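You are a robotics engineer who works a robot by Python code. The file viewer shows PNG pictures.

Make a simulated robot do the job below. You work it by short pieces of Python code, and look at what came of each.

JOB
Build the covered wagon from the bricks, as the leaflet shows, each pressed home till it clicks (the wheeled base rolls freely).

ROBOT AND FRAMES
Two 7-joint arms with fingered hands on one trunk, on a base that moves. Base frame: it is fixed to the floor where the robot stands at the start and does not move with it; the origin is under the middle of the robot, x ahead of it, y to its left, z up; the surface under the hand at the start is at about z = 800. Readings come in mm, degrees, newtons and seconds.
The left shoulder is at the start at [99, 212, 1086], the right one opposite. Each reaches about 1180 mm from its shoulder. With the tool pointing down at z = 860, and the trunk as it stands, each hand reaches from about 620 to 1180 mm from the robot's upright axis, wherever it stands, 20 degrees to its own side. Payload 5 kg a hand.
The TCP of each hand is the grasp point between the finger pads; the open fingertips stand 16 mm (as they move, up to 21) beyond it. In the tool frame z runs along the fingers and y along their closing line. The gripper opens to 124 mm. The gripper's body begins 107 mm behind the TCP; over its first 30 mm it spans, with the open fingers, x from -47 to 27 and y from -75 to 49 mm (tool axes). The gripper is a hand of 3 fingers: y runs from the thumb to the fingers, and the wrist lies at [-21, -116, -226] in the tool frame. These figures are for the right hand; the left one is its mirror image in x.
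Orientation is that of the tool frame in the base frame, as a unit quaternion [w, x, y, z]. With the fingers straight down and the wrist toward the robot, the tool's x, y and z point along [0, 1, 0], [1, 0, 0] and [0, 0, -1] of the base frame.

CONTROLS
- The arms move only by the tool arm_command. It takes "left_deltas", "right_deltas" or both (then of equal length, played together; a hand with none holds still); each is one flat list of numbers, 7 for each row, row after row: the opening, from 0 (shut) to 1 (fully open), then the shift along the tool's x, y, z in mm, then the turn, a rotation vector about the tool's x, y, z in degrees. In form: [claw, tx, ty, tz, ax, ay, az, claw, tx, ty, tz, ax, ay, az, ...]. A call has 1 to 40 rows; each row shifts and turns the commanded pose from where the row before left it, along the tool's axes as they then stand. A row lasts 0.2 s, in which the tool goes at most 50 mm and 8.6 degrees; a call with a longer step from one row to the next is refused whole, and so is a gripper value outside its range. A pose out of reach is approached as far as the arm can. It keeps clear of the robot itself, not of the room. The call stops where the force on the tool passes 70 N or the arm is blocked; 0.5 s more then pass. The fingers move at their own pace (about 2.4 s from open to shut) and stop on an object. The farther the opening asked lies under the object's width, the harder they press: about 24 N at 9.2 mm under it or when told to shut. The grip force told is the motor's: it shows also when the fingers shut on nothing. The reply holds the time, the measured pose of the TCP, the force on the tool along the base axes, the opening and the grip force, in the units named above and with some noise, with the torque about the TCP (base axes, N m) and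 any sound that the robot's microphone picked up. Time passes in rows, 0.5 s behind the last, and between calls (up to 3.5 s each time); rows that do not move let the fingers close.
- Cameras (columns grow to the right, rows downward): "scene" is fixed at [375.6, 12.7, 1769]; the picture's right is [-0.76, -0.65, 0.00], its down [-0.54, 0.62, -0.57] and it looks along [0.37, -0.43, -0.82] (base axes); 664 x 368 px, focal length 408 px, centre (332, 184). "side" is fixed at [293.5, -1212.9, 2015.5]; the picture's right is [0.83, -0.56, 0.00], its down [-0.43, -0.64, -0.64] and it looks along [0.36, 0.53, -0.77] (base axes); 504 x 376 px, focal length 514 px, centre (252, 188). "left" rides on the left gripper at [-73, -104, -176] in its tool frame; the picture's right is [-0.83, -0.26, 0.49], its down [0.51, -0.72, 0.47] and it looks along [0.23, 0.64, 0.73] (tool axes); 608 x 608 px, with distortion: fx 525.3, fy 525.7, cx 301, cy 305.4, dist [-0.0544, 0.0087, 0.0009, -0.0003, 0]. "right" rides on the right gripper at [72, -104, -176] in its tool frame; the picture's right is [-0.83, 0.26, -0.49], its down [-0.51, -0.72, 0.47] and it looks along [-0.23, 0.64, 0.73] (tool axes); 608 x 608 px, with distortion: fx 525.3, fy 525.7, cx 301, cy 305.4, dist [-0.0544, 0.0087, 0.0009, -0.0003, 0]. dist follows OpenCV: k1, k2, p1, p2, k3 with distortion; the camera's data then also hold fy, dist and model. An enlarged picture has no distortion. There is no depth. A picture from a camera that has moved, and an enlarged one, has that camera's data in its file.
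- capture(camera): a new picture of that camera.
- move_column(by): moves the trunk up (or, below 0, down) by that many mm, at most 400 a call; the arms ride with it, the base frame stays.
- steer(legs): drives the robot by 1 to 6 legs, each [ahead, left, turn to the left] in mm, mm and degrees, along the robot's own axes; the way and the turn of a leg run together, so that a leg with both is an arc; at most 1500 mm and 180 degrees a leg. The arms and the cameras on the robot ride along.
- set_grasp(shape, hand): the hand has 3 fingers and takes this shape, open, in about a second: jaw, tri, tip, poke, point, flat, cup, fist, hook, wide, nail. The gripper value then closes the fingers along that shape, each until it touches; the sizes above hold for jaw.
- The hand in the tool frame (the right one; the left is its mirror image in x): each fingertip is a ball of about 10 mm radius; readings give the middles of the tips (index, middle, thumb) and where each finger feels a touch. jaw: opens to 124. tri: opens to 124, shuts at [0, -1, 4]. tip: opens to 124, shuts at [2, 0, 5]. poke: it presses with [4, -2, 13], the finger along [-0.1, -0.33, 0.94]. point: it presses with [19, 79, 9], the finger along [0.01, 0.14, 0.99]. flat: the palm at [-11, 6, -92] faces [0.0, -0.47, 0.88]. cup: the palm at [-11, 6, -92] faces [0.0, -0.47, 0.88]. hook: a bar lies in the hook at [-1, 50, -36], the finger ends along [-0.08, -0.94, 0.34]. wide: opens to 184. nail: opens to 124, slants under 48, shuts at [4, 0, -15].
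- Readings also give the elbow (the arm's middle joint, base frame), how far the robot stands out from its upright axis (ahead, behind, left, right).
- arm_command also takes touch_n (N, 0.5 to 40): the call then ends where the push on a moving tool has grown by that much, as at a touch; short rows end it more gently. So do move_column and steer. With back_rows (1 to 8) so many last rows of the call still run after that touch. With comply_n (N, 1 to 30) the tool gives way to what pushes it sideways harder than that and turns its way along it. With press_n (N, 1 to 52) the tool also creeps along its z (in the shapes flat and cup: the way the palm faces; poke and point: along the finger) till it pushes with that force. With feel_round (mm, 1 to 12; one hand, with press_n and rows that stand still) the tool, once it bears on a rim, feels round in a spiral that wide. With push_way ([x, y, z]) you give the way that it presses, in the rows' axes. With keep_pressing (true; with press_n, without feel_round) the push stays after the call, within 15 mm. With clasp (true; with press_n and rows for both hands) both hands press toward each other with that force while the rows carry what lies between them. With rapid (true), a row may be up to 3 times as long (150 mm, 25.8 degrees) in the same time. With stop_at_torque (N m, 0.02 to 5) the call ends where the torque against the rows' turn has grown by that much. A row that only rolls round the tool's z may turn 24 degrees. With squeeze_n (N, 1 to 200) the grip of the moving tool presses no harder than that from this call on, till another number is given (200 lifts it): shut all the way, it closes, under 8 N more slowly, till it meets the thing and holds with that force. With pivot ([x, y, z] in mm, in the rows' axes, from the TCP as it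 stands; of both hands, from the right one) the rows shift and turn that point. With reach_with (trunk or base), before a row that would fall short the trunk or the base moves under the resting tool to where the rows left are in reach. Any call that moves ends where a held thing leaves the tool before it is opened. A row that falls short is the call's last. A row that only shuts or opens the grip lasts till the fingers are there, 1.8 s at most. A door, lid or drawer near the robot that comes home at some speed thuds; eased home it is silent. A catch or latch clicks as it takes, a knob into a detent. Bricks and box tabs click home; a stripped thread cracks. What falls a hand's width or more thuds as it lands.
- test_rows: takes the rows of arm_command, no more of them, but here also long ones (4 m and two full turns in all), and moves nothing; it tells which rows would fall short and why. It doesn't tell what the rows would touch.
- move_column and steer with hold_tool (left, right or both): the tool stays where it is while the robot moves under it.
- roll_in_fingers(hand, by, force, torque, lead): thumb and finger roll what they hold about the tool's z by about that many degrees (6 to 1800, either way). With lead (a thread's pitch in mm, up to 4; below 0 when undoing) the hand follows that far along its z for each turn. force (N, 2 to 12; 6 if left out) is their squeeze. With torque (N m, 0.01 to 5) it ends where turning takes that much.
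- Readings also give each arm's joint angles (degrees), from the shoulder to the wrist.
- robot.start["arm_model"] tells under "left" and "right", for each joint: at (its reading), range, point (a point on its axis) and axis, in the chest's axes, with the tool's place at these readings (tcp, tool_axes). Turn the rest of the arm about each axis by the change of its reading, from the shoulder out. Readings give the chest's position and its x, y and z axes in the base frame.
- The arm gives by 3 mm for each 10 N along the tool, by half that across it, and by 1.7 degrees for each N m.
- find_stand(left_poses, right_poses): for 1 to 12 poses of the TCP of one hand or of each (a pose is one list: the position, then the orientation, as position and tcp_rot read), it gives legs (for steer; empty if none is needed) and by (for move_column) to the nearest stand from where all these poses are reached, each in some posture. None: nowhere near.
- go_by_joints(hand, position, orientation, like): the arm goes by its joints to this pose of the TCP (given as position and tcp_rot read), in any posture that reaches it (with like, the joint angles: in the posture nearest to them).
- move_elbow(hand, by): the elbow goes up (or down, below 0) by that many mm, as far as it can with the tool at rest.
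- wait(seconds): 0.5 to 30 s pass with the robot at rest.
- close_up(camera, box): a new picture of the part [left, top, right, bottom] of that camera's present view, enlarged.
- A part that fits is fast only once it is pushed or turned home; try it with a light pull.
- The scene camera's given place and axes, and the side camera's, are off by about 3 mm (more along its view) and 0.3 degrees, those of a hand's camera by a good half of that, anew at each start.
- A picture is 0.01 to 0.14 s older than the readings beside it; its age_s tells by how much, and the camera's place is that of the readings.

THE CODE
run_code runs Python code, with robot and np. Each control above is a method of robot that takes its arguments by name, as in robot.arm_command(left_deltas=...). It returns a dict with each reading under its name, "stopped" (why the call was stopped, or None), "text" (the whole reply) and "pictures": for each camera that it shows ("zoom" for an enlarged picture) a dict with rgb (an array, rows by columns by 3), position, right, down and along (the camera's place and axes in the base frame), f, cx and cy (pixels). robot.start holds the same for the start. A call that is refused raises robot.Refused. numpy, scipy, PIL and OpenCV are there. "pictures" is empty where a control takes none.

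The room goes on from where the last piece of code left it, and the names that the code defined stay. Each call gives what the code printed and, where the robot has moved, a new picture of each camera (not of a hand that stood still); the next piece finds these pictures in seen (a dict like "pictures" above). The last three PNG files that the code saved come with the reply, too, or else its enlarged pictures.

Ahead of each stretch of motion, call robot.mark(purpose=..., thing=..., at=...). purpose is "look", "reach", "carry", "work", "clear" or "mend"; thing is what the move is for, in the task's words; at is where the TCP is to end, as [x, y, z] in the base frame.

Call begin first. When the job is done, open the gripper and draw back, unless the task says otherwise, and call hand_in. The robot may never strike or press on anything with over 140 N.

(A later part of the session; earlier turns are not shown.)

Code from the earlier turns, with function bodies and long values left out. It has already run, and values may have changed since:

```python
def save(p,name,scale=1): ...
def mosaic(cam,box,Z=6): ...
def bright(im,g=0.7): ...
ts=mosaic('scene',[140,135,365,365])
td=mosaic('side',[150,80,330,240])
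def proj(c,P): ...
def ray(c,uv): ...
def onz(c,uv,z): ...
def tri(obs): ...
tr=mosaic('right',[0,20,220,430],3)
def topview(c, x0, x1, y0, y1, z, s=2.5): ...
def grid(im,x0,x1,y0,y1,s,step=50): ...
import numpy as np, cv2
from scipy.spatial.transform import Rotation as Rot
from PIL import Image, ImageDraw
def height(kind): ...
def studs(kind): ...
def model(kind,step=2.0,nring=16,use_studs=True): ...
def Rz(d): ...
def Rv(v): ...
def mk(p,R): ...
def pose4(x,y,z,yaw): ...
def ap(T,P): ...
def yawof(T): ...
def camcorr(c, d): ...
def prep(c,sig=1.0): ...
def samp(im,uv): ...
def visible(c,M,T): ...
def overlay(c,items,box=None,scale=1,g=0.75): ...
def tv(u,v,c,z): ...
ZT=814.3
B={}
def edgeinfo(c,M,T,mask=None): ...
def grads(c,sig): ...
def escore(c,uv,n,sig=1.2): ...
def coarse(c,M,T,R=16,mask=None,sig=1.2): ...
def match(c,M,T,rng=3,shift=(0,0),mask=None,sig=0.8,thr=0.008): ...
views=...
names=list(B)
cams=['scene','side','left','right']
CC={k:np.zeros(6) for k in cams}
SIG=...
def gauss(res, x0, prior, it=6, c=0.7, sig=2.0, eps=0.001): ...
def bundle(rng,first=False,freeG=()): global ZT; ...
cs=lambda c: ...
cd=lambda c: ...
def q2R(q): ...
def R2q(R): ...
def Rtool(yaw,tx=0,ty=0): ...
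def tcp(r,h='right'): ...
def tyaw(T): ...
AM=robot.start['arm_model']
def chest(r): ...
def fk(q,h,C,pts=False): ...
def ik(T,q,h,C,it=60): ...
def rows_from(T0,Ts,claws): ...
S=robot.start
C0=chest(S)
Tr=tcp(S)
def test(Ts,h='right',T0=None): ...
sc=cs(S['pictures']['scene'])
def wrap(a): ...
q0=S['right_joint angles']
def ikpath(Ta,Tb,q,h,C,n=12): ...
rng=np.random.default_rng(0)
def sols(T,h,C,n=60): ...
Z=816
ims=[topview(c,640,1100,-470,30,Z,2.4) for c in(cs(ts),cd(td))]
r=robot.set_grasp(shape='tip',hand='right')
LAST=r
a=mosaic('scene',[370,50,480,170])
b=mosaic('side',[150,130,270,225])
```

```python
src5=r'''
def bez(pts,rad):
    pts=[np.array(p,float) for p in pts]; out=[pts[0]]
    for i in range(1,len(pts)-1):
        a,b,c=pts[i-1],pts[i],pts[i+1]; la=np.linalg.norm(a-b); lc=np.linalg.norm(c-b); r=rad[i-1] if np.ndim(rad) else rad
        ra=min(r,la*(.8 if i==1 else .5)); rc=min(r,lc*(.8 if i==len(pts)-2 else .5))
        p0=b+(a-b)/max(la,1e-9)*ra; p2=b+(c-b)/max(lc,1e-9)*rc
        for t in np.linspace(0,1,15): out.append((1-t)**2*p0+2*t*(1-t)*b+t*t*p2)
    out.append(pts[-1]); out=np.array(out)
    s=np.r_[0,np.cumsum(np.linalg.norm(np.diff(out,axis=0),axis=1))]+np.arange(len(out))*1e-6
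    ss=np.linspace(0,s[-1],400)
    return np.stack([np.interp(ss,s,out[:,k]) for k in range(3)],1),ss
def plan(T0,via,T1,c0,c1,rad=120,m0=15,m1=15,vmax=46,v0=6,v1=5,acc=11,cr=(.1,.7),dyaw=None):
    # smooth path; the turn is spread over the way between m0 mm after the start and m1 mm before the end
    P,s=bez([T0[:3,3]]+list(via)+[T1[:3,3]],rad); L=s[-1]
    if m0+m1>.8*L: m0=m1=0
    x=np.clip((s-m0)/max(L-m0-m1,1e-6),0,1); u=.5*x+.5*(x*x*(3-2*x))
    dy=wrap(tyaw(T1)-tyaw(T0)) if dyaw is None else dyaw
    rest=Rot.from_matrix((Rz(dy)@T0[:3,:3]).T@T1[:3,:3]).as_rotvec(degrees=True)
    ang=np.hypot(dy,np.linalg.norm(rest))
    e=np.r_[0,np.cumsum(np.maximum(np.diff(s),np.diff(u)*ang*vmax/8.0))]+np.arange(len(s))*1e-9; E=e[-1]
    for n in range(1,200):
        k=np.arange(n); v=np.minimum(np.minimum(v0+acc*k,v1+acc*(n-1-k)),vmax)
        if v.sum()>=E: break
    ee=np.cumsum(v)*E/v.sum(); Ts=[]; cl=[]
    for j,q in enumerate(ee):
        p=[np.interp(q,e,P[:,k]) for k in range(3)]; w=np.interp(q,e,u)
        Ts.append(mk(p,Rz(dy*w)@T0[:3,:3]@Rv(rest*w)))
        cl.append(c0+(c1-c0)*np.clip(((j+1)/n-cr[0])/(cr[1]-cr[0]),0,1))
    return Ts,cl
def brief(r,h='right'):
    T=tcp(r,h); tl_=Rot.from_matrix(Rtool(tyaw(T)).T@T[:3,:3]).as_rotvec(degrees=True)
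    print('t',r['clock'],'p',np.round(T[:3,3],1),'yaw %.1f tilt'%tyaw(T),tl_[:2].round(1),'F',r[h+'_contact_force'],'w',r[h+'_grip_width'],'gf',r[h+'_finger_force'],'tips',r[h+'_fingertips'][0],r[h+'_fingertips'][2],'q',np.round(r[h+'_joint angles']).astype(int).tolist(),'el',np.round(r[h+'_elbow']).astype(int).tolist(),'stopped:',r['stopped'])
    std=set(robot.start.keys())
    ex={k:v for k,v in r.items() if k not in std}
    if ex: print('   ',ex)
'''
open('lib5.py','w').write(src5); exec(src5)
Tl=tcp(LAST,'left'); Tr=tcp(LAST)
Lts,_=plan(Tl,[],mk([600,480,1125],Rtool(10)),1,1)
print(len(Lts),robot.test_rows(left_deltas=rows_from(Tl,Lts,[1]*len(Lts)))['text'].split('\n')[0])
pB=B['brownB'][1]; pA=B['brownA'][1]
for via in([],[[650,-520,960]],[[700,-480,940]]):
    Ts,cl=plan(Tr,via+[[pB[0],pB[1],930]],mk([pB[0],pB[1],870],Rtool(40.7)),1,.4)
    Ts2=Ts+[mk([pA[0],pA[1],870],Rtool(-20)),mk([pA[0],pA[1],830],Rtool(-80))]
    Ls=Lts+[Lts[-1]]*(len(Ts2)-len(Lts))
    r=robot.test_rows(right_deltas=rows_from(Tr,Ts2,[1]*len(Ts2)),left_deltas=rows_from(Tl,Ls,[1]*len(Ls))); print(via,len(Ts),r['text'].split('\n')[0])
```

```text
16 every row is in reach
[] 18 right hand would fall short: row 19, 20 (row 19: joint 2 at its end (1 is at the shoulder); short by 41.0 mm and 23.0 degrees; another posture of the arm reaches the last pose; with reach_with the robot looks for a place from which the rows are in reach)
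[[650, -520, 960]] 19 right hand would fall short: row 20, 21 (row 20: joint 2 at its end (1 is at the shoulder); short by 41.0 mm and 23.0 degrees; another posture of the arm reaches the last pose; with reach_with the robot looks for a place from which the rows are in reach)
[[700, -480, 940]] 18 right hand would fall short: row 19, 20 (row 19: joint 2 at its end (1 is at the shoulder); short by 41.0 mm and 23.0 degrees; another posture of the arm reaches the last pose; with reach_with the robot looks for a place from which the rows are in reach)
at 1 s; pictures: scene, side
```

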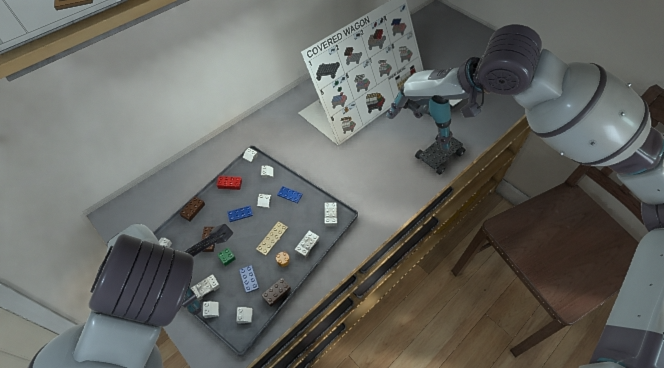

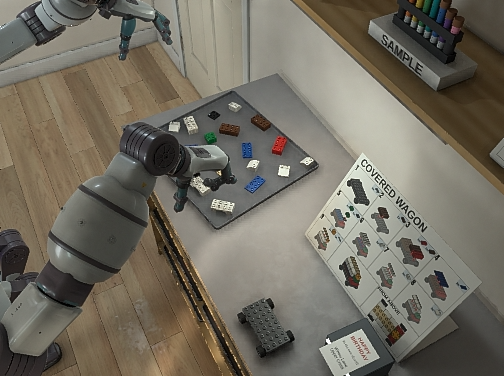

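```python
Th=mk([pB[0],pB[1],895],Rtool(40.7))
q,e,a=ik(Th,[110,35,-65,85,60,-45,0],'right',C0); print(q.round(),e,a,fk(q,'right',C0,True)[1][3].round())
robot.mark(purpose='clear',thing='left hand away from above the tray',at=[600,480,1125])
r=robot.arm_command(left_deltas=rows_from(Tl,Lts,[1]*len(Lts)),right_deltas=[v for i in range(len(Lts)) for v in [0.40,0,0,0,0,0,0]]); brief(r,'left'); brief(r)
robot.mark(purpose='reach',thing='brown brick',at=[float(pB[0]),float(pB[1]),825])
r=robot.go_by_joints(hand='right',position=[float(v) for v in Th[:3,3]],orientation=R2q(Th[:3,:3]),like=[float(v) for v in q]); brief(r); print(r['text'])
LAST=r
```

```text
[115.  37. -67.  78.  79. -67.  -3.] 0.001130482951635678 9.627184711644539e-05 [ 496. -473. 1022.]
t 4.6 p [ 600.2  481.3 1123.5] yaw 10.1 tilt [-0.2 -0. ] F [0.1, -1.1, 0.2] w 123.7 gf 0.1 tips [-8.4, 70.9, 4.4] [0.8, -71.9, 2.2] q [130, 85, -58, 118, 82, -94, 40] el [168, 684, 1113] stopped: None
    {"left joints allow a turn about the tool's z of": [120.0, -40.0], "right joints allow a turn about the tool's z of": [170.0, -170.0]}
t 4.6 p [ 621.5 -554.  1117.8] yaw 0.0 tilt [0. 0.] F [0.6, -0.4, 0.6] w 49.8 gf 0.1 tips [0.5, 33.6, 4.5] [0.6, -36.2, 3.4] q [40, 94, 25, 108, 91, -81, 20] el [127, -688, 1142] stopped: None
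    {"left joints allow a turn about the tool's z of": [120.0, -40.0], "right joints allow a turn about the tool's z of": [170.0, -170.0]}
t 9.5 p [ 930.7 -144.2  895. ] yaw 40.7 tilt [0.  0.1] F [-0.3, -0.1, -0.1] w 49.8 gf 0.0 tips [0.5, 33.6, 4.5] [0.6, -36.2, 3.4] q [113, 36, -64, 78, 78, -69, -3] el [496, -469, 1008] stopped: None
clock: 9.5
left_position: [599.8, 481.1, 1123.9]
left_tcp_rot: [0.001, 0.642, 0.767, 0.001]
left_contact_force: [0.5, 0.0, 0.1]
left_ft_torque: [0.01, -0.01, -0.02]
left_grip_width: 123.7
left_finger_force: 0.1
left_shape: jaw
left_fingertips: [[-8.4, 70.9, 4.4], [16.0, 72.0, 5.1], [0.8, -71.9, 2.2]]
left_joint angles: [133.8, 85.1, -61.8, 117.9, 82.5, -93.8, 40.0]
left_elbow: [169.0, 683.7, 1110.9]
right_position: [930.7, -144.2, 895.0]
right_tcp_rot: [-0.001, 0.417, 0.909, 0.0]
right_contact_force: [-0.3, -0.1, -0.1]
right_ft_torque: [0.02, 0.03, -0.02]
right_grip_width: 49.8
right_finger_force: 0.0
right_shape: tip
right_fingertips: [[0.5, 33.6, 4.5], [-13.4, -4.0, -57.0], [0.6, -36.2, 3.4]]
right_joint angles: [112.9, 36.3, -63.6, 78.2, 77.6, -68.6, -3.3]
right_elbow: [495.6, -468.7, 1008.0]
trunk travel left (down, up): [-275.0, 288.0]
robot x, y, heading: [-1.8, -2.0, -0.1]
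stands out: [989.0, 297.0, 767.0, 564.0]
chest position: [82.9, 0.8, 1098.8]
chest axes: [[0.808, 0.0001, -0.5891], [0.0, 1.0, 0.0002], [0.5891, -0.0001, 0.808]]
at 9 s; pictures: scene, right, left, side
```

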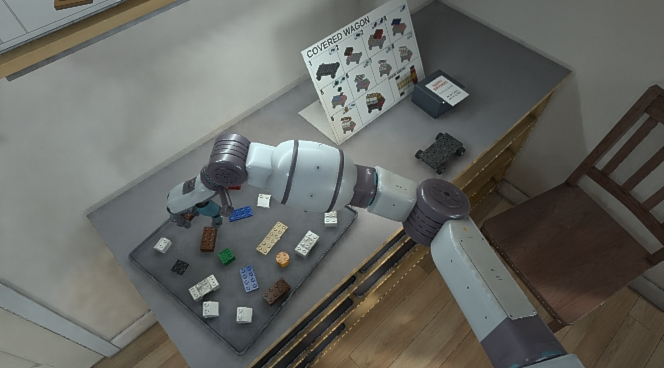

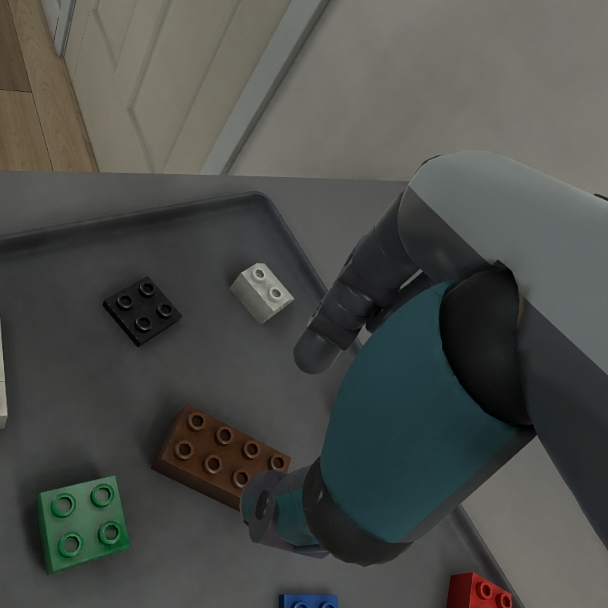

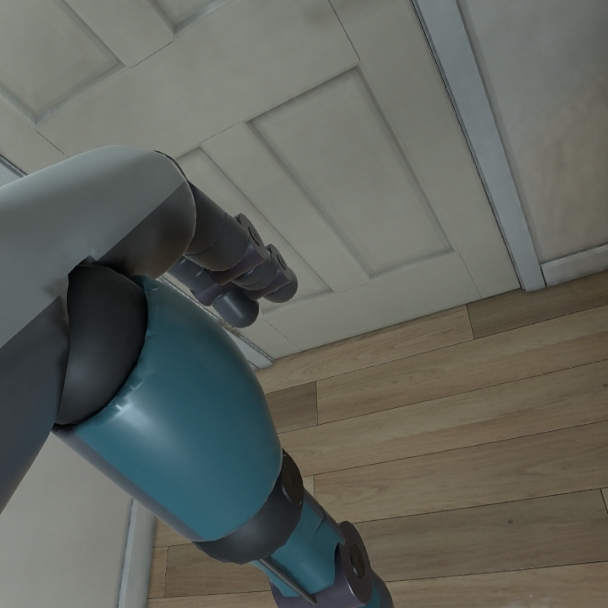

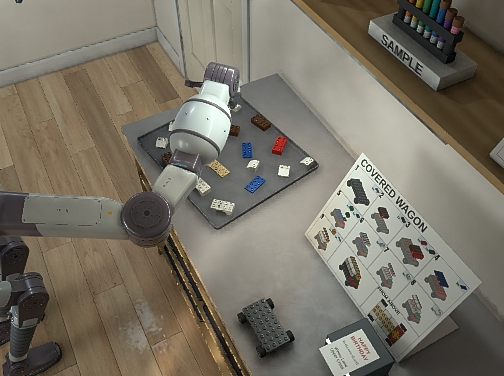

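```python
print('chair seat',onz(sc,np.array([(480,228),(568,183),(568,325)]),450).round(),'back top',onz(sc,np.array([(655,88)]),900).round())
h1=mosaic('right',[20,240,320,608],2); 
views['h1']=('right',h1,['brownB','green','black','slF'])
ts2=mosaic('scene',[140,210,260,335]); views['ts2']=('scene',ts2,['brownB','green','black','slF','archA','slD','slE'])
bs2=mosaic('scene',[400,120,490,190]); views['bs']=('scene',bs2,['base'])
for k in('h1','ts2','bs'): grads(views[k][1],0.8); grads(views[k][1],1.2)
old={n:B[n][1].copy() for n in B}
for n in views['h1'][2]: print(n,coarse(camcorr(h1,CC['right']),model(B[n][0]),pose4(*B[n][1]),16))
obs,e=bundle(3,True);obs,e=bundle(2,False)
print({k:v.round(2) for k,v in CC.items()})
for n in('brownB','black','base'): print(n,B[n][1].round(2),(B[n][1]-old[n]).round(2))
overlay(camcorr(h1,CC['right']),[(k,pose4(*p)) for k,p in B.values()],None,1.5).save('a.png')
```

```text
chair seat [[  426.  -877.   450.]
 [  262. -1280.   450.]
 [   42.  -749.   450.]] back top [[  240. -1358.   900.]]
brownB (array([-2., -8.]), np.float64(0.5199448864255282))
green (array([-3., -9.]), np.float64(0.6005544075903543))
black (array([-2., -8.]), np.float64(0.6176444739589045))
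slF (array([-1., -7.]), np.float64(0.6260916786653885))
rms 0.64 ZT 806.74 1.08 {'p': 16.0, 'gap': 0.23, 'H': 18.68, 'h': 5.78, 'sh': 4.11, 'ro': 4.56, 'ri': 2.93, 'lip': 6.53}
rms 0.42 ZT 806.76 1.08 {'p': 16.0, 'gap': 0.23, 'H': 18.68, 'h': 5.78, 'sh': 4.11, 'ro': 4.56, 'ri': 2.93, 'lip': 6.53}
{'scene': array([ 1.7 , -0.32, -4.25, -0.39, -0.02,  0.01]), 'side': array([-0.23, -0.58,  2.43, -0.16, -0.  ,  0.11]), 'left': array([-1.62,  2.14,  0.66, -0.02, -0.13,  0.19]), 'right': array([ 0.29,  1.19, -2.27,  0.36,  0.04,  0.16])}
brownB [ 929.15 -142.21  806.76  -49.27] [-1.69  1.93  1.35  0.05]
black [926.76 -45.35 806.76 -73.08] [-1.76  2.    1.35  0.04]
base [ 626.68 -778.86  823.44   84.26] [-1.13  1.47  1.35  0.06]
at 9 s; pictures: a.png
```

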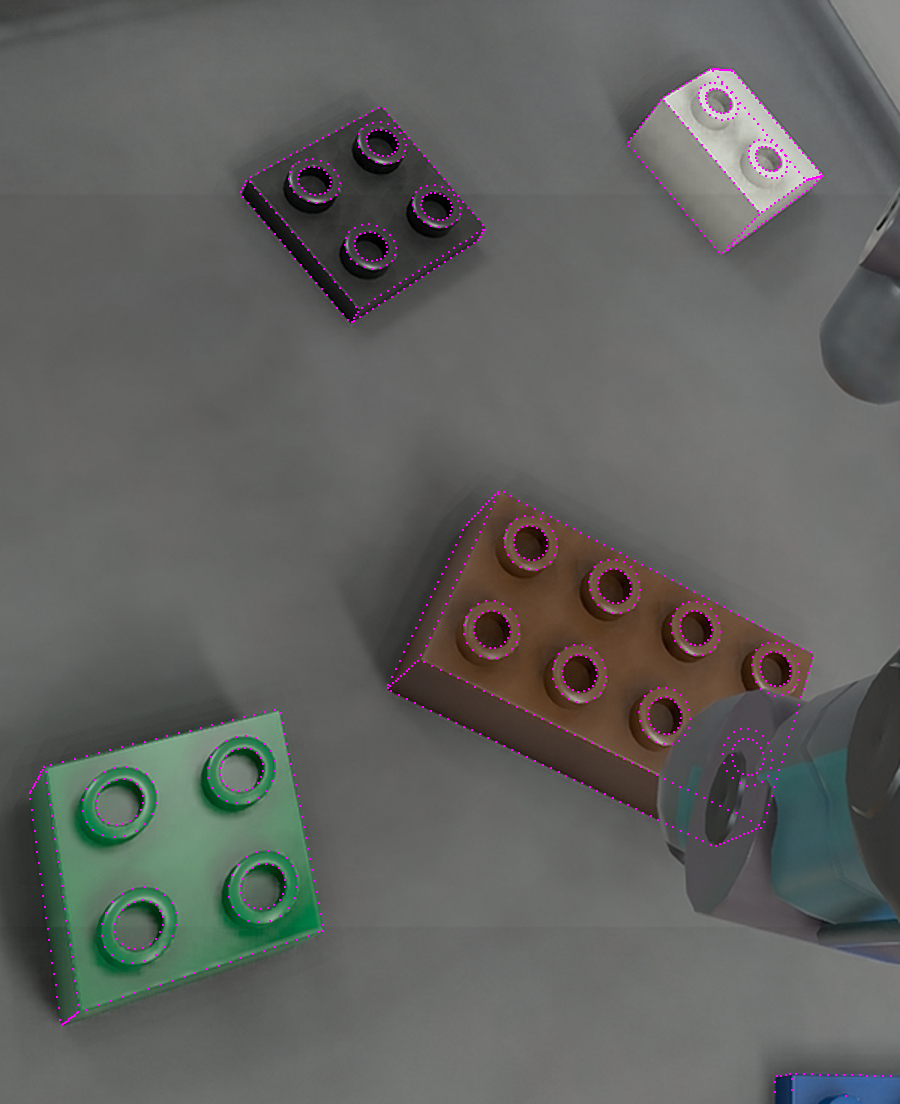

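```python
def cmd(**kw):
    global LAST
    r=robot.arm_command(**kw); LAST=r; return r
def brief(r,h='right'):
    T=tcp(r,h); tl_=Rot.from_matrix(Rtool(tyaw(T)).T@T[:3,:3]).as_rotvec(degrees=True)
    print('t',r['clock'],'p',np.round(T[:3,3],1),'yaw %.1f tilt'%tyaw(T),tl_[:2].round(1),'F',r[h+'_contact_force'],'w',r[h+'_grip_width'],'gf',r[h+'_finger_force'],'tips',r[h+'_fingertips'][0],r[h+'_fingertips'][2],'q',np.round(r[h+'_joint angles']).astype(int).tolist(),'el',np.round(r[h+'_elbow']).astype(int).tolist(),'stopped:',r['stopped'])
    std=set(robot.start.keys())
    ex={k:v for k,v in r.items() if k not in std and 'joints allow' not in k and not k.startswith('left')}
    if ex: print('   ',ex)
MID=np.array([0.55,-1.3,4.0])
def grasp_pose(n,yaw,hc,off=(0,0),tx=0):
    Tb=pose4(*B[n][1]); R=Rtool(yaw,tx); c=ap(Tb,[off[0],off[1],hc])
    return mk(c-R@MID,R)
Tg=grasp_pose('brownB',B['brownB'][1][3]+90,15.3)
Ts,cl=plan(tcp(LAST),[Tg[:3,3]+[0,0,35]],Tg,.4,.37,v1=4,acc=6)
r=cmd(right_deltas=rows_from(tcp(LAST),Ts,cl)); brief(r); print(Tg[:3,3])
h2=mosaic('right',[0,240,400,608],2); overlay(camcorr(h2,CC['right']),[(k,pose4(*p)) for k,p in B.values()],None,1.3).save('a.png')
```

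```text
t 11.2 p [ 930.4 -141.8  826.3] yaw 40.6 tilt [ 0.  -0.3] F [-0.4, -0.9, -0.6] w 45.5 gf 0.0 tips [0.9, 32.2, 4.6] [0.6, -34.5, 4.1] q [108, 36, -64, 78, 75, -64, -4] el [490, -468, 975] stopped: None
[ 930.49608945 -141.77424428  826.05932942]
at 11 s; pictures: scene, right, side, a.png
```

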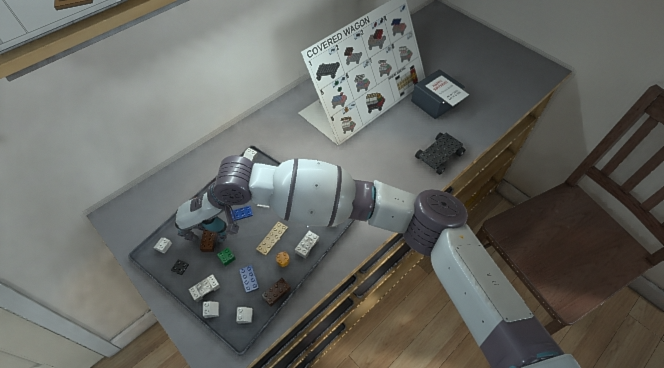

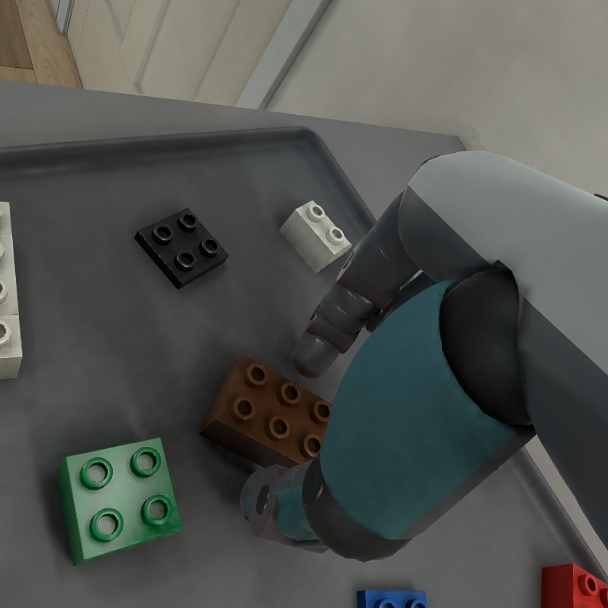

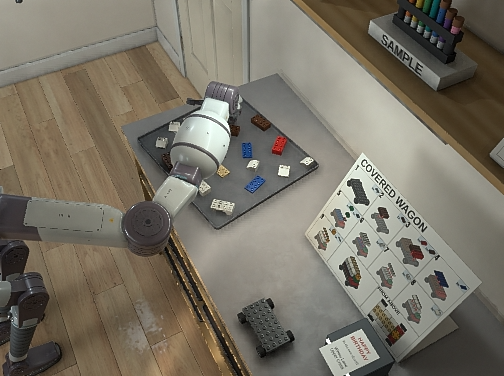

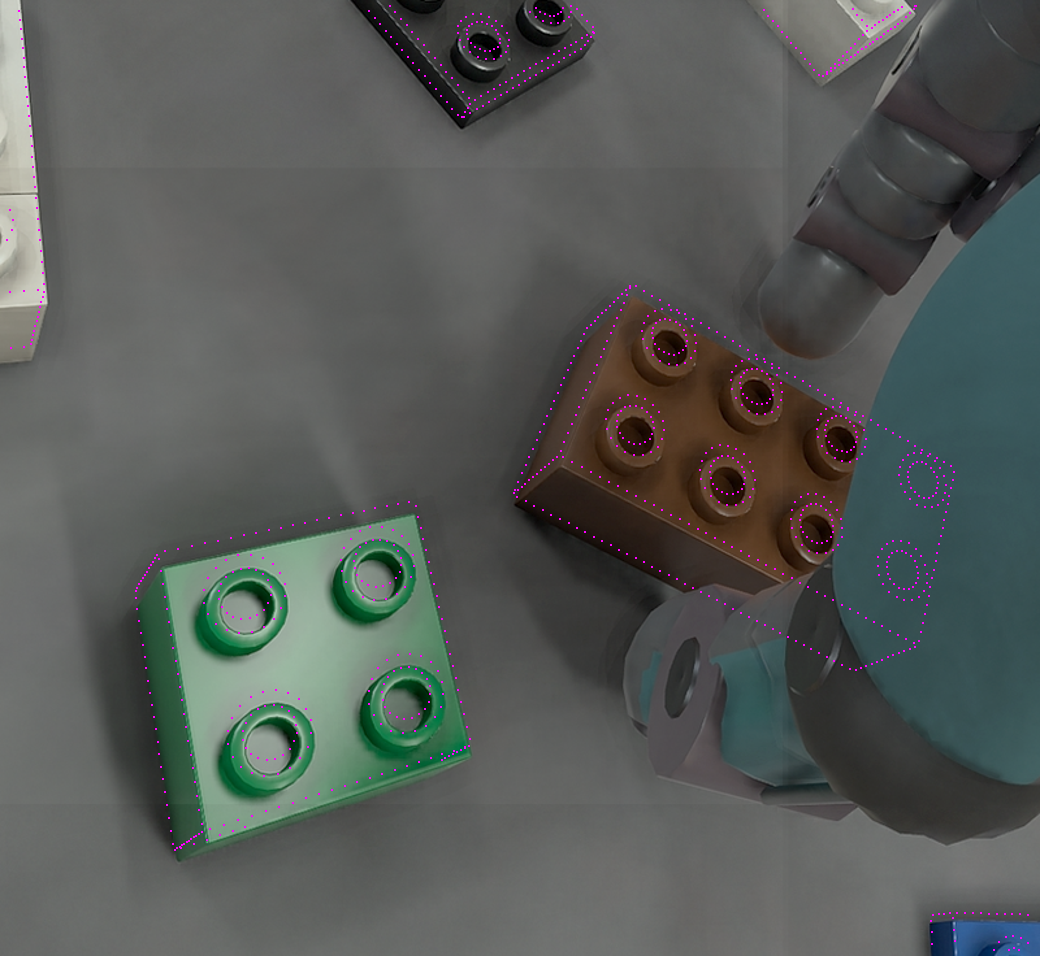

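```python
h2=mosaic('right',[0,180,400,608],2)
views['h2']=('right',h2,['brownB','green','black','slF']); grads(h2,0.8); grads(h2,1.2)
old={n:B[n][1].copy() for n in B}
obs,e=bundle(3,True);obs,e=bundle(2,False)
print({k:v.round(2) for k,v in CC.items()})
for n in('brownB','black','base'): print(n,B[n][1].round(2),(B[n][1]-old[n]).round(2))
for o,ee in zip(obs,e):
    if o[0] in('h1','h2','tr'): print(o[0],o[1],len(ee),np.sqrt(np.mean(ee**2)).round(2),end=' | ')
def camT(c): return mk(c['position'],np.stack([c['right'],c['down'],c['along']],1))
print(); print((np.linalg.inv(tcp(LAST))@camT(h2)).round(4)); print((np.linalg.inv(tcp(S))@camT(tr)).round(4))
for i in range(3):
    r=robot.capture(camera='right'); print(r.get('right_position'),r['pictures']['right']['position'],r['pictures']['right']['along'])
```

```text
rms 1.06 ZT 806.02 1.04 {'p': 16.0, 'gap': 0.23, 'H': 18.68, 'h': 5.78, 'sh': 4.11, 'ro': 4.56, 'ri': 2.93, 'lip': 6.53}
rms 0.45 ZT 805.87 1.04 {'p': 16.0, 'gap': 0.23, 'H': 18.68, 'h': 5.78, 'sh': 4.11, 'ro': 4.56, 'ri': 2.93, 'lip': 6.53}
{'scene': array([ 1.36,  0.22, -2.52, -0.33,  0.01,  0.05]), 'side': array([ 0.55, -0.63,  2.11, -0.21,  0.01,  0.14]), 'left': array([-0.76,  1.61,  1.83,  0.02, -0.06,  0.18]), 'right': array([ 0.89,  0.33, -2.3 ,  0.21,  0.12,  0.11])}
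brownB [ 929.92 -143.66  805.87  -49.29] [ 0.77 -1.46 -0.89 -0.02]
black [927.52 -46.89 805.87 -73.07] [ 0.76 -1.54 -0.89  0.01]
base [ 627.09 -780.08  822.6    84.23] [ 0.41 -1.22 -0.84 -0.04]
tr red 416 0.28 | tr blueB 371 0.49 | tr archC 316 0.54 | tr slA 171 0.38 | tr slB 183 0.38 | tr slC 178 0.46 | tr blueA 160 0.31 | h1 brownB 219 1.02 | h1 green 157 1.02 | h1 black 139 0.78 | h1 slF 125 0.92 | h2 brownB 284 0.38 | h2 green 212 0.87 | h2 black 225 0.47 | h2 slF 168 0.55 | 
[[  -0.8297   -0.5081   -0.2309   71.028 ]
 [   0.2631   -0.7209    0.641  -102.981 ]
 [  -0.4922    0.4712    0.7319 -174.804 ]
 [   0.        0.        0.        1.    ]]
[[  -0.8301   -0.5063   -0.2335   72.7   ]
 [   0.2609   -0.7227    0.6399 -104.2   ]
 [  -0.4928    0.4704    0.7321 -175.6   ]
 [   0.        0.        0.        1.    ]]
None [ 805.5 -154.3 1000.8] [ 0.639   0.2394 -0.731 ]
None [ 805.5 -154.3 1000.8] [ 0.639   0.2394 -0.731 ]
None [ 805.5 -154.3 1000.8] [ 0.639   0.2394 -0.731 ]
at 11 s; pictures: 199_zoom.png, 200_zoom.png, 201_zoom.png
```

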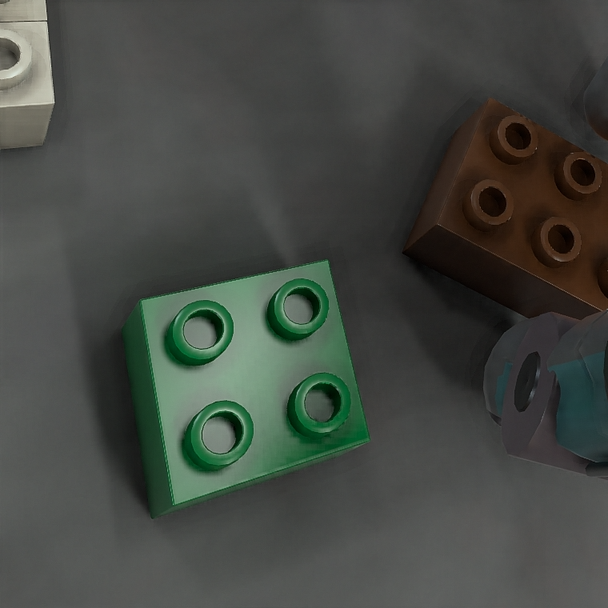

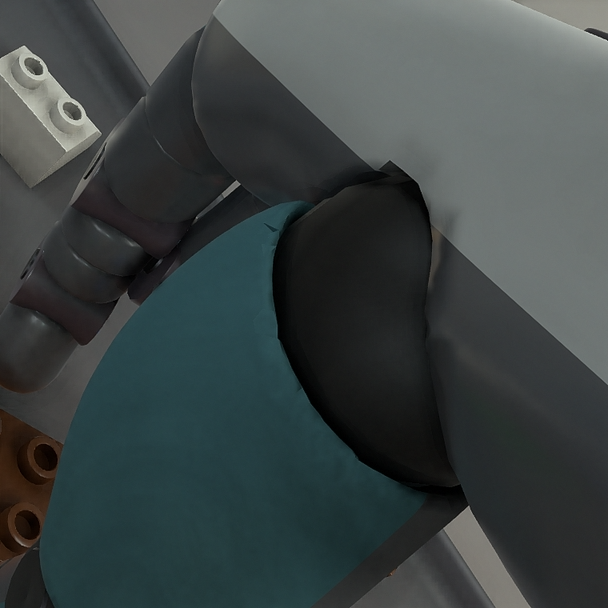

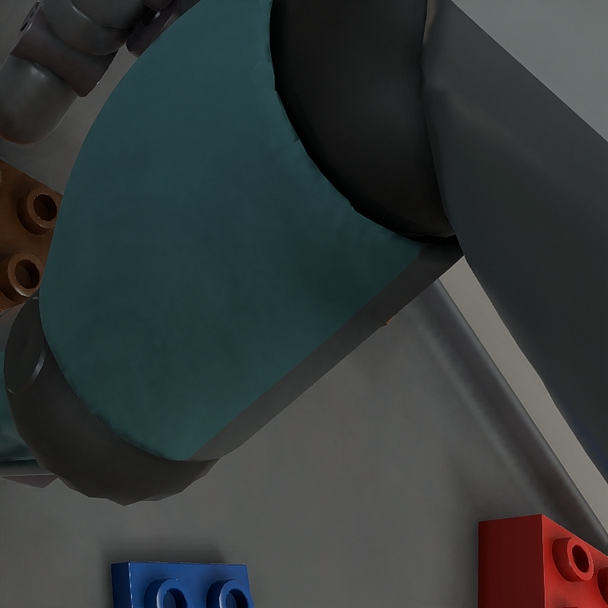

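```python
print(r.keys(), r['text'])
print((np.linalg.inv(mk([930.7,-144.2,895.0],q2R([-0.001,0.417,0.909,0.0])))@camT(h1)).round(4))
print(LAST['pictures'].keys())
if 'right' in LAST['pictures']: print((np.linalg.inv(tcp(LAST))@camT(LAST['pictures']['right'])).round(4))
print(camT(seen['right']).round(4)); print(camT(h2).round(4))
print(LAST['text'])
```

```text
dict_keys(['stopped', 'text', 'taken', 'pictures']) taken
[[  -0.8317   -0.5048   -0.2313   72.132 ]
 [   0.2599   -0.7219    0.6413 -103.5252]
 [  -0.4906    0.4733    0.7315 -175.9829]
 [   0.        0.        0.        1.    ]]
dict_keys([])
[[ 7.3840e-01 -2.1530e-01  6.3900e-01  8.0550e+02]
 [-4.5690e-01 -8.5660e-01  2.3940e-01 -1.5430e+02]
 [ 4.9590e-01 -4.6880e-01 -7.3100e-01  1.0008e+03]
 [ 0.0000e+00  0.0000e+00  0.0000e+00  1.0000e+00]]
[[ 7.3840e-01 -2.1530e-01  6.3900e-01  8.0550e+02]
 [-4.5690e-01 -8.5660e-01  2.3940e-01 -1.5430e+02]
 [ 4.9590e-01 -4.6880e-01 -7.3100e-01  1.0008e+03]
 [ 0.0000e+00  0.0000e+00  0.0000e+00  1.0000e+00]]
clock: 11.2
left_position: [600.1, 481.4, 1123.9]
left_tcp_rot: [0.001, 0.642, 0.767, 0.001]
left_contact_force: [0.6, 0.0, 0.2]
left_ft_torque: [0.01, 0.0, -0.01]
left_grip_width: 123.7
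left_finger_force: 0.0
left_shape: jaw
left_fingertips: [[-8.4, 70.9, 4.4], [16.0, 72.0, 5.1], [0.8, -71.9, 2.2]]
left_joint angles: [133.8, 85.1, -61.8, 117.9, 82.5, -93.8, 40.0]
left_elbow: [169.0, 683.7, 1110.9]
right_position: [930.4, -141.8, 826.3]
right_tcp_rot: [0.002, 0.418, 0.909, -0.001]
right_contact_force: [-0.4, -0.9, -0.6]
right_ft_torque: [0.0, -0.02, -0.02]
right_grip_width: 45.5
right_finger_force: 0.0
right_shape: tip
right_fingertips: [[0.9, 32.2, 4.6], [-13.4, -4.0, -57.0], [0.6, -34.5, 4.1]]
right_joint angles: [108.0, 36.1, -64.0, 78.3, 74.6, -64.3, -4.0]
right_elbow: [489.6, -468.5, 974.7]
right joints allow a turn about the tool's z of: [180.0, -90.0]
trunk travel left (down, up): [-275.0, 288.0]
robot x, y, heading: [-1.8, -2.0, -0.1]
stands out: [989.0, 297.0, 767.0, 562.0]
chest position: [83.1, 1.0, 1098.8]
chest axes: [[0.8079, 0.0, -0.5893], [0.0, 1.0, 0.0], [0.5893, 0.0, 0.8079]]
at 11 s; pictures: none, as the robot has not moved
```

```python
MOUNT=np.linalg.inv(tcp(S))@camT(tr); MOUNT[:3,3]=[72.4,-103.9,-175.8]
U,_,V=np.linalg.svd(MOUNT[:3,:3]); MOUNT[:3,:3]=U@V
def withT(c,T):
    o=dict(c); o['position']=T[:3,3].copy(); o['right'],o['down'],o['along']=T[:3,:3].T.copy(); return o
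def zoomat(cam,uv,size):
    W,H={'scene':(664,368),'side':(504,376),'left':(608,608),'right':(608,608)}[cam]
    w=size; h=size*H/W; x0=float(np.clip(uv[0]-w/2,0,W-w)); y0=float(np.clip(uv[1]-h/2,0,H-h))
    p=robot.close_up(camera=cam,box=[x0,y0,x0+w,y0+h])['pictures']['zoom']
    return {k:(np.array(v) if k in('position','right','down','along') else v) for k,v in p.items()}
z=zoomat('right',(315,355),102)
ct=camcorr(withT(z,MOUNT),CC['right'])
def ballpts(c,P,r,n=60):
    d=P-c['position']; D=np.linalg.norm(d); d/=D; a=np.cross(d,c['down']); a/=np.linalg.norm(a); b=np.cross(d,a)
    t=np.arange(n)*2*np.pi/n; rr=r*np.sqrt(1-(r/D)**2)
    return P-d*r*r/D+rr*(np.cos(t)[:,None]*a+np.sin(t)[:,None]*b)
im=Image.fromarray(bright(z['rgb'],.6)).resize((1216,1216),Image.BICUBIC); d=ImageDraw.Draw(im)
for c_,col in((ct,(255,0,255)),(withT(z,MOUNT),(0,255,0))):
    for u,v in proj(c_,ballpts(c_,np.array([0.9,32.2,4.6]),10))*2: d.ellipse([u-1.5,v-1.5,u+1.5,v+1.5],fill=col)
im.save('a.png'); print(z['f']/250)
```

```text
12.497200000000001
at 11 s; pictures: a.png
```

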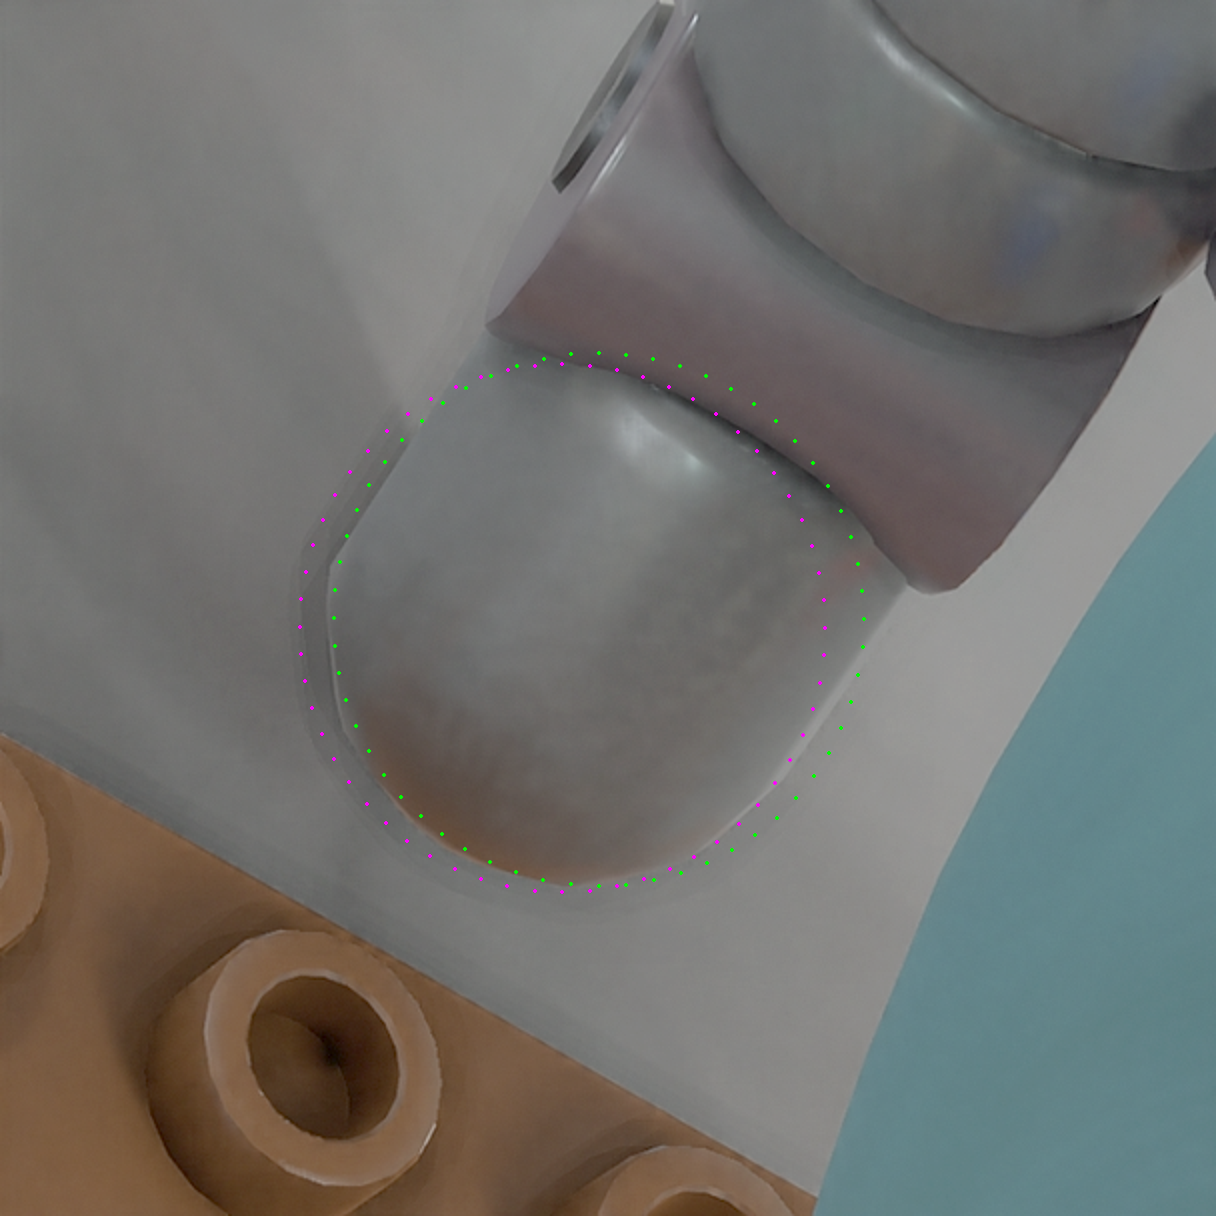

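```python
TIPOBS=[(withT({k:z[k] for k in('f','cx','cy')},MOUNT),np.array([0.9,32.2,4.6]),np.array([588,624])/2)]
VE={}
VS=np.array([.8,.8,.8,.15,.15,.15])
def vcam(vn): 
    cam,c,_=views[vn]; c=camcorr(c,CC[cam])
    return camcorr(c,VE[vn]) if vn in VE else c
def bundle(rng,first=False):
    global ZT
    obs=[]
    for vn,(cam,c,bl) in views.items():
        if cam=='right': VE.setdefault(vn,np.zeros(6))
        cc=vcam(vn)
        for n in bl:
            k,p=B[n]; M=model(k); T=pose4(*p)
            sh=coarse(cc,M,T,14)[0] if first else (0,0)
            i,uv,nr,w=match(cc,M,T,rng,sh); s=w>0
            obs.append((vn,n,M['P'][i[s]],uv[s],nr[s],w[s]))
    vl=list(VE)
    x0=np.concatenate([np.concatenate([CC[k] for k in cams]),np.concatenate([B[n][1][[0,1,3]] for n in names]),[ZT,B['base'][1][2]]]+[VE[v] for v in vl])
    nb=24+3*len(names); W=np.concatenate([o[5] for o in obs])
    def res(x,detail=False):
        out=[]; cs_={vn:camcorr(v[1],x[6*cams.index(v[0]):][:6]) for vn,v in views.items()}
        for j,v in enumerate(vl): cs_[v]=camcorr(cs_[v],x[nb+2+6*j:][:6])
        for vn,n,P,uv,nr,w in obs:
            q=x[24+3*names.index(n):][:3]; T=pose4(q[0],q[1],x[nb+1] if n=='base' else x[nb],q[2])
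            out.append(np.sum((proj(cs_[vn],ap(T,P))-uv)*nr,1))
        return out if detail else (np.concatenate(out),W)
    def pr(x):
        o=[x[6*j:6*j+6]/SIG[k] for j,k in enumerate(cams)]+[x[nb+2+6*j:][:6]/VS for j in range(len(vl))]
        for c,P,uv in TIPOBS: o.append((proj(camcorr(c,x[18:24]),P)-uv)/4.)
        return np.concatenate(o)
    x,sd=gauss(res,x0,pr,it=2)
    for j,k in enumerate(cams): CC[k]=x[6*j:6*j+6]
    for j,v in enumerate(vl): VE[v]=x[nb+2+6*j:][:6]
    ZT=x[nb]
    for j,n in enumerate(names): q=x[24+3*j:][:3]; B[n][1]=np.array([q[0],q[1],x[nb+1] if n=='base' else ZT,q[2]])
    e=res(x,True); print('rms',np.sqrt(np.mean(np.concatenate(e)**2)).round(2),'ZT',round(ZT,2),sd[nb].round(2))
    return obs,e
obs,e=bundle(3,True);obs,e=bundle(2,False)
print({k:v.round(2) for k,v in CC.items()}); print({k:v.round(2) for k,v in VE.items()})
for o,ee in zip(obs,e):
    if o[0] in('h1','h2'): print(o[0],o[1],len(ee),np.sqrt(np.mean(ee**2)).round(2),end=' | ')
def toolcam(): return camT(camcorr(withT({},MOUNT),CC['right']))
Ttool=camT(vcam('h2'))@np.linalg.inv(toolcam()); print('\ntool',Ttool[:3,3].round(2),tyaw(Ttool))
print('brick in tool',(np.linalg.inv(Ttool)@pose4(*B['brownB'][1])).round(3), B['brownB'][1], B['base'][1])
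```

```text
rms 0.64 ZT 805.46 1.02
rms 0.43 ZT 805.5 1.02
{'scene': array([ 1.15,  0.22, -2.31, -0.34, -0.01,  0.02]), 'side': array([ 1.06, -0.56,  3.  , -0.19, -0.01,  0.11]), 'left': array([-0.83,  1.86,  2.25, -0.  , -0.08,  0.17]), 'right': array([ 0.39,  0.42, -1.36,  0.18,  0.03,  0.09])}
{'tr': array([ 0.22,  0.01, -0.16,  0.09,  0.05,  0.01]), 'h1': array([ 0.25,  0.78,  0.36, -0.03,  0.03, -0.02]), 'h2': array([ 0.37, -0.41, -0.39,  0.04,  0.03,  0.07])}
h1 brownB 354 0.41 | h1 green 222 0.69 | h1 black 216 0.47 | h1 slF 198 0.37 | h2 brownB 285 0.37 | h2 green 216 0.88 | h2 black 225 0.46 | h2 slF 169 0.52 | 
tool [ 932.15 -141.5   826.05] 40.738870003164415
brick in tool [[-1.0000e+00 -0.0000e+00 -3.0000e-03  2.1600e-01]
 [-0.0000e+00  1.0000e+00  2.0000e-03 -2.6380e+00]
 [ 3.0000e-03  2.0000e-03 -1.0000e+00  2.0546e+01]
 [ 0.0000e+00  0.0000e+00  0.0000e+00  1.0000e+00]] [ 930.07960728 -143.08018752  805.50130431  -49.28737878] [ 627.642129   -779.67492335  822.2497308    84.26247546]
at 11 s; pictures: none, as the robot has not moved
```

```python
r=cmd(right_deltas=[.33,0,-.7,1.0,0,0,0, 0,0,0,0,0,0,0, 0,0,0,0,0,0,0]); brief(r)
```

```text
t 12.9 p [ 930.4 -140.5  834.4] yaw 40.7 tilt [-0.4 -0.3] F [1.0, 0.2, 13.4] w 12.7 gf 6.9 tips [3.5, 13.9, 5.6] [-0.1, -21.6, 3.6] q [108, 36, -64, 78, 75, -64, -4] el [489, -470, 978] stopped: None
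    {'right_mean force': [0.73, 0.42, 8.47]}
at 13 s; pictures: scene, right, side
```

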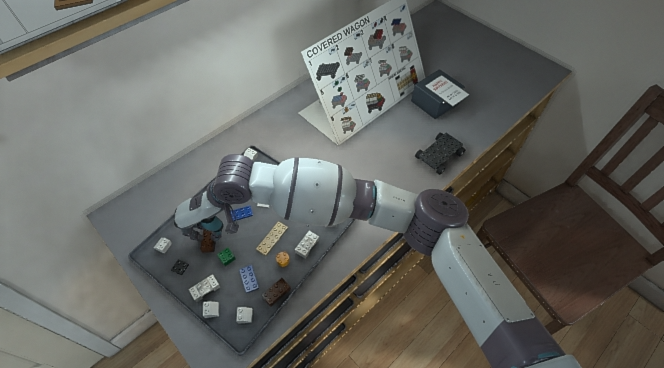

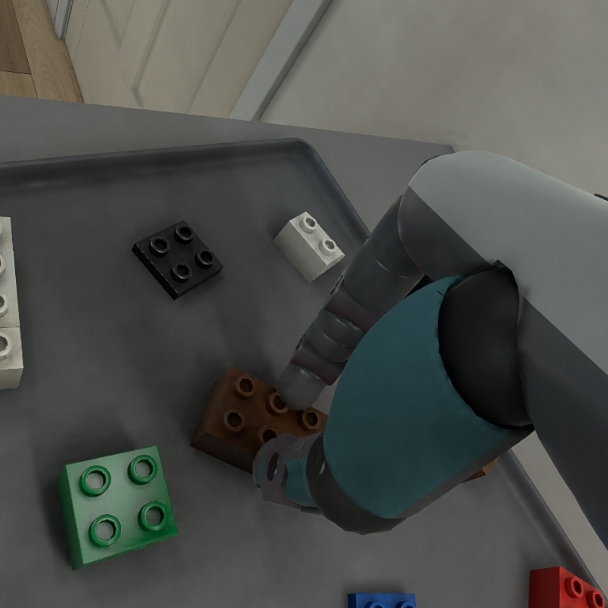

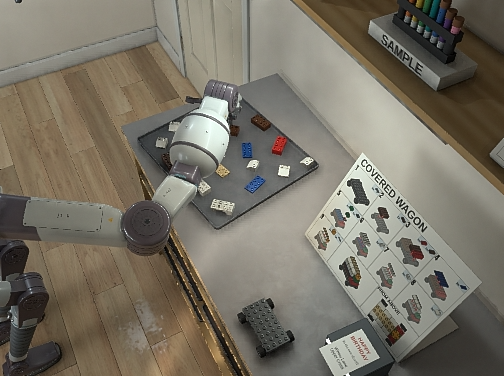

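```python
print(LAST['text'][LAST['text'].find('right_position'):])
h3=mosaic('right',[0,180,400,608],2)
c3=camcorr(h3,CC['right'])
overlay(c3,[(k,pose4(*p)) for k,p in B.values()],None,1.3).save('a.png')
print((camT(c3)@np.linalg.inv(toolcam()))[:3,3])
z=zoomat('scene',proj(sc,[930,-143,825]),80); save(z,'b.png',1.8)
```

```text
right_position: [930.4, -140.5, 834.4]
right_tcp_rot: [0.004, 0.417, 0.909, 0.002]
right_contact_force: [1.0, 0.2, 13.4]
right_mean force: [0.73, 0.42, 8.47]
right_ft_torque: [0.05, 0.04, -0.03]
right_grip_width: 12.7
right_finger_force: 6.9
right_shape: tip
right_fingertips: [[3.5, 13.9, 5.6], [-13.4, -4.0, -57.0], [-0.1, -21.6, 3.6]]
right_joint angles: [108.3, 36.2, -63.8, 78.5, 74.7, -64.5, -3.8]
right_elbow: [489.3, -470.4, 977.7]
right joints allow a turn about the tool's z of: [180.0, -90.0]
trunk travel left (down, up): [-275.0, 288.0]
robot x, y, heading: [-1.8, -2.0, -0.1]
stands out: [988.0, 298.0, 768.0, 563.0]
chest position: [81.5, -0.1, 1099.9]
chest axes: [[0.809, -0.0001, -0.5878], [-0.0002, 1.0, -0.0004], [0.5878, 0.0005, 0.809]]
[ 929.28561219 -141.19072489  834.18603546]
at 13 s; pictures: a.png, b.png
```

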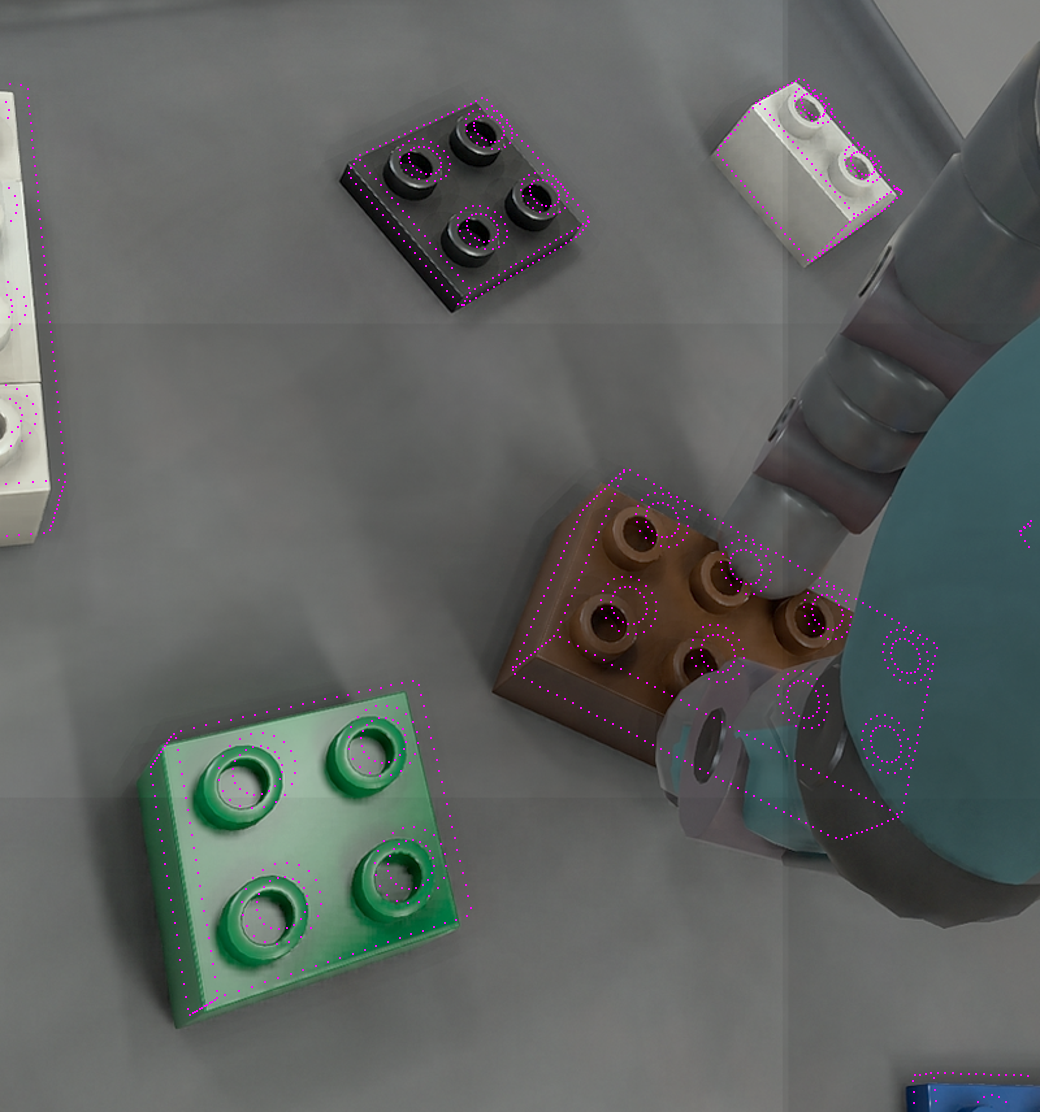

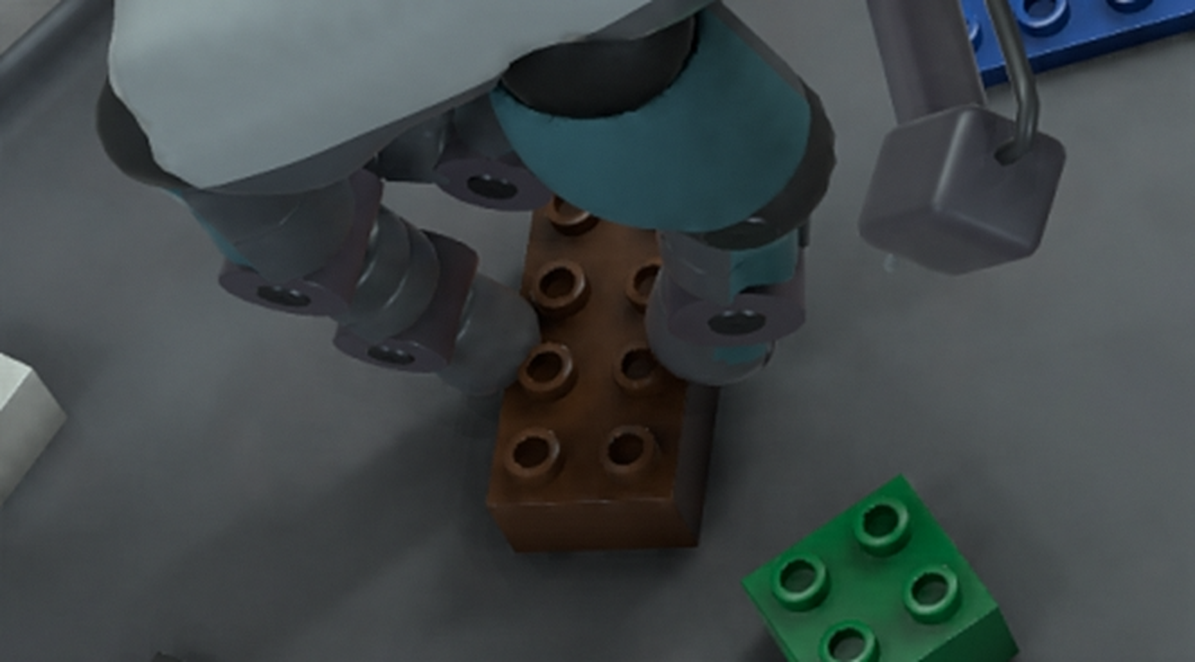

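```python
robot.mark(purpose='mend',thing='brown brick',at=[928,-145,821])
r=cmd(right_deltas=[.38,0,0,0,0,0,0]); brief(r)
```

```text
t 16.3 p [ 932.4 -139.1  839.9] yaw 40.6 tilt [-0.8 -0.3] F [1.1, 1.9, 4.2] w 45.7 gf 0.0 tips [0.6, 32.0, 4.7] [-0.6, -33.9, 3.9] q [108, 36, -63, 79, 75, -65, -4] el [487, -466, 981] stopped: None
    {'right_mean force': [0.19, 0.05, 4.06], 'right_touch': [[5.1, 33.9, 15.7], None, None]}
at 16 s; pictures: scene, right, side
```

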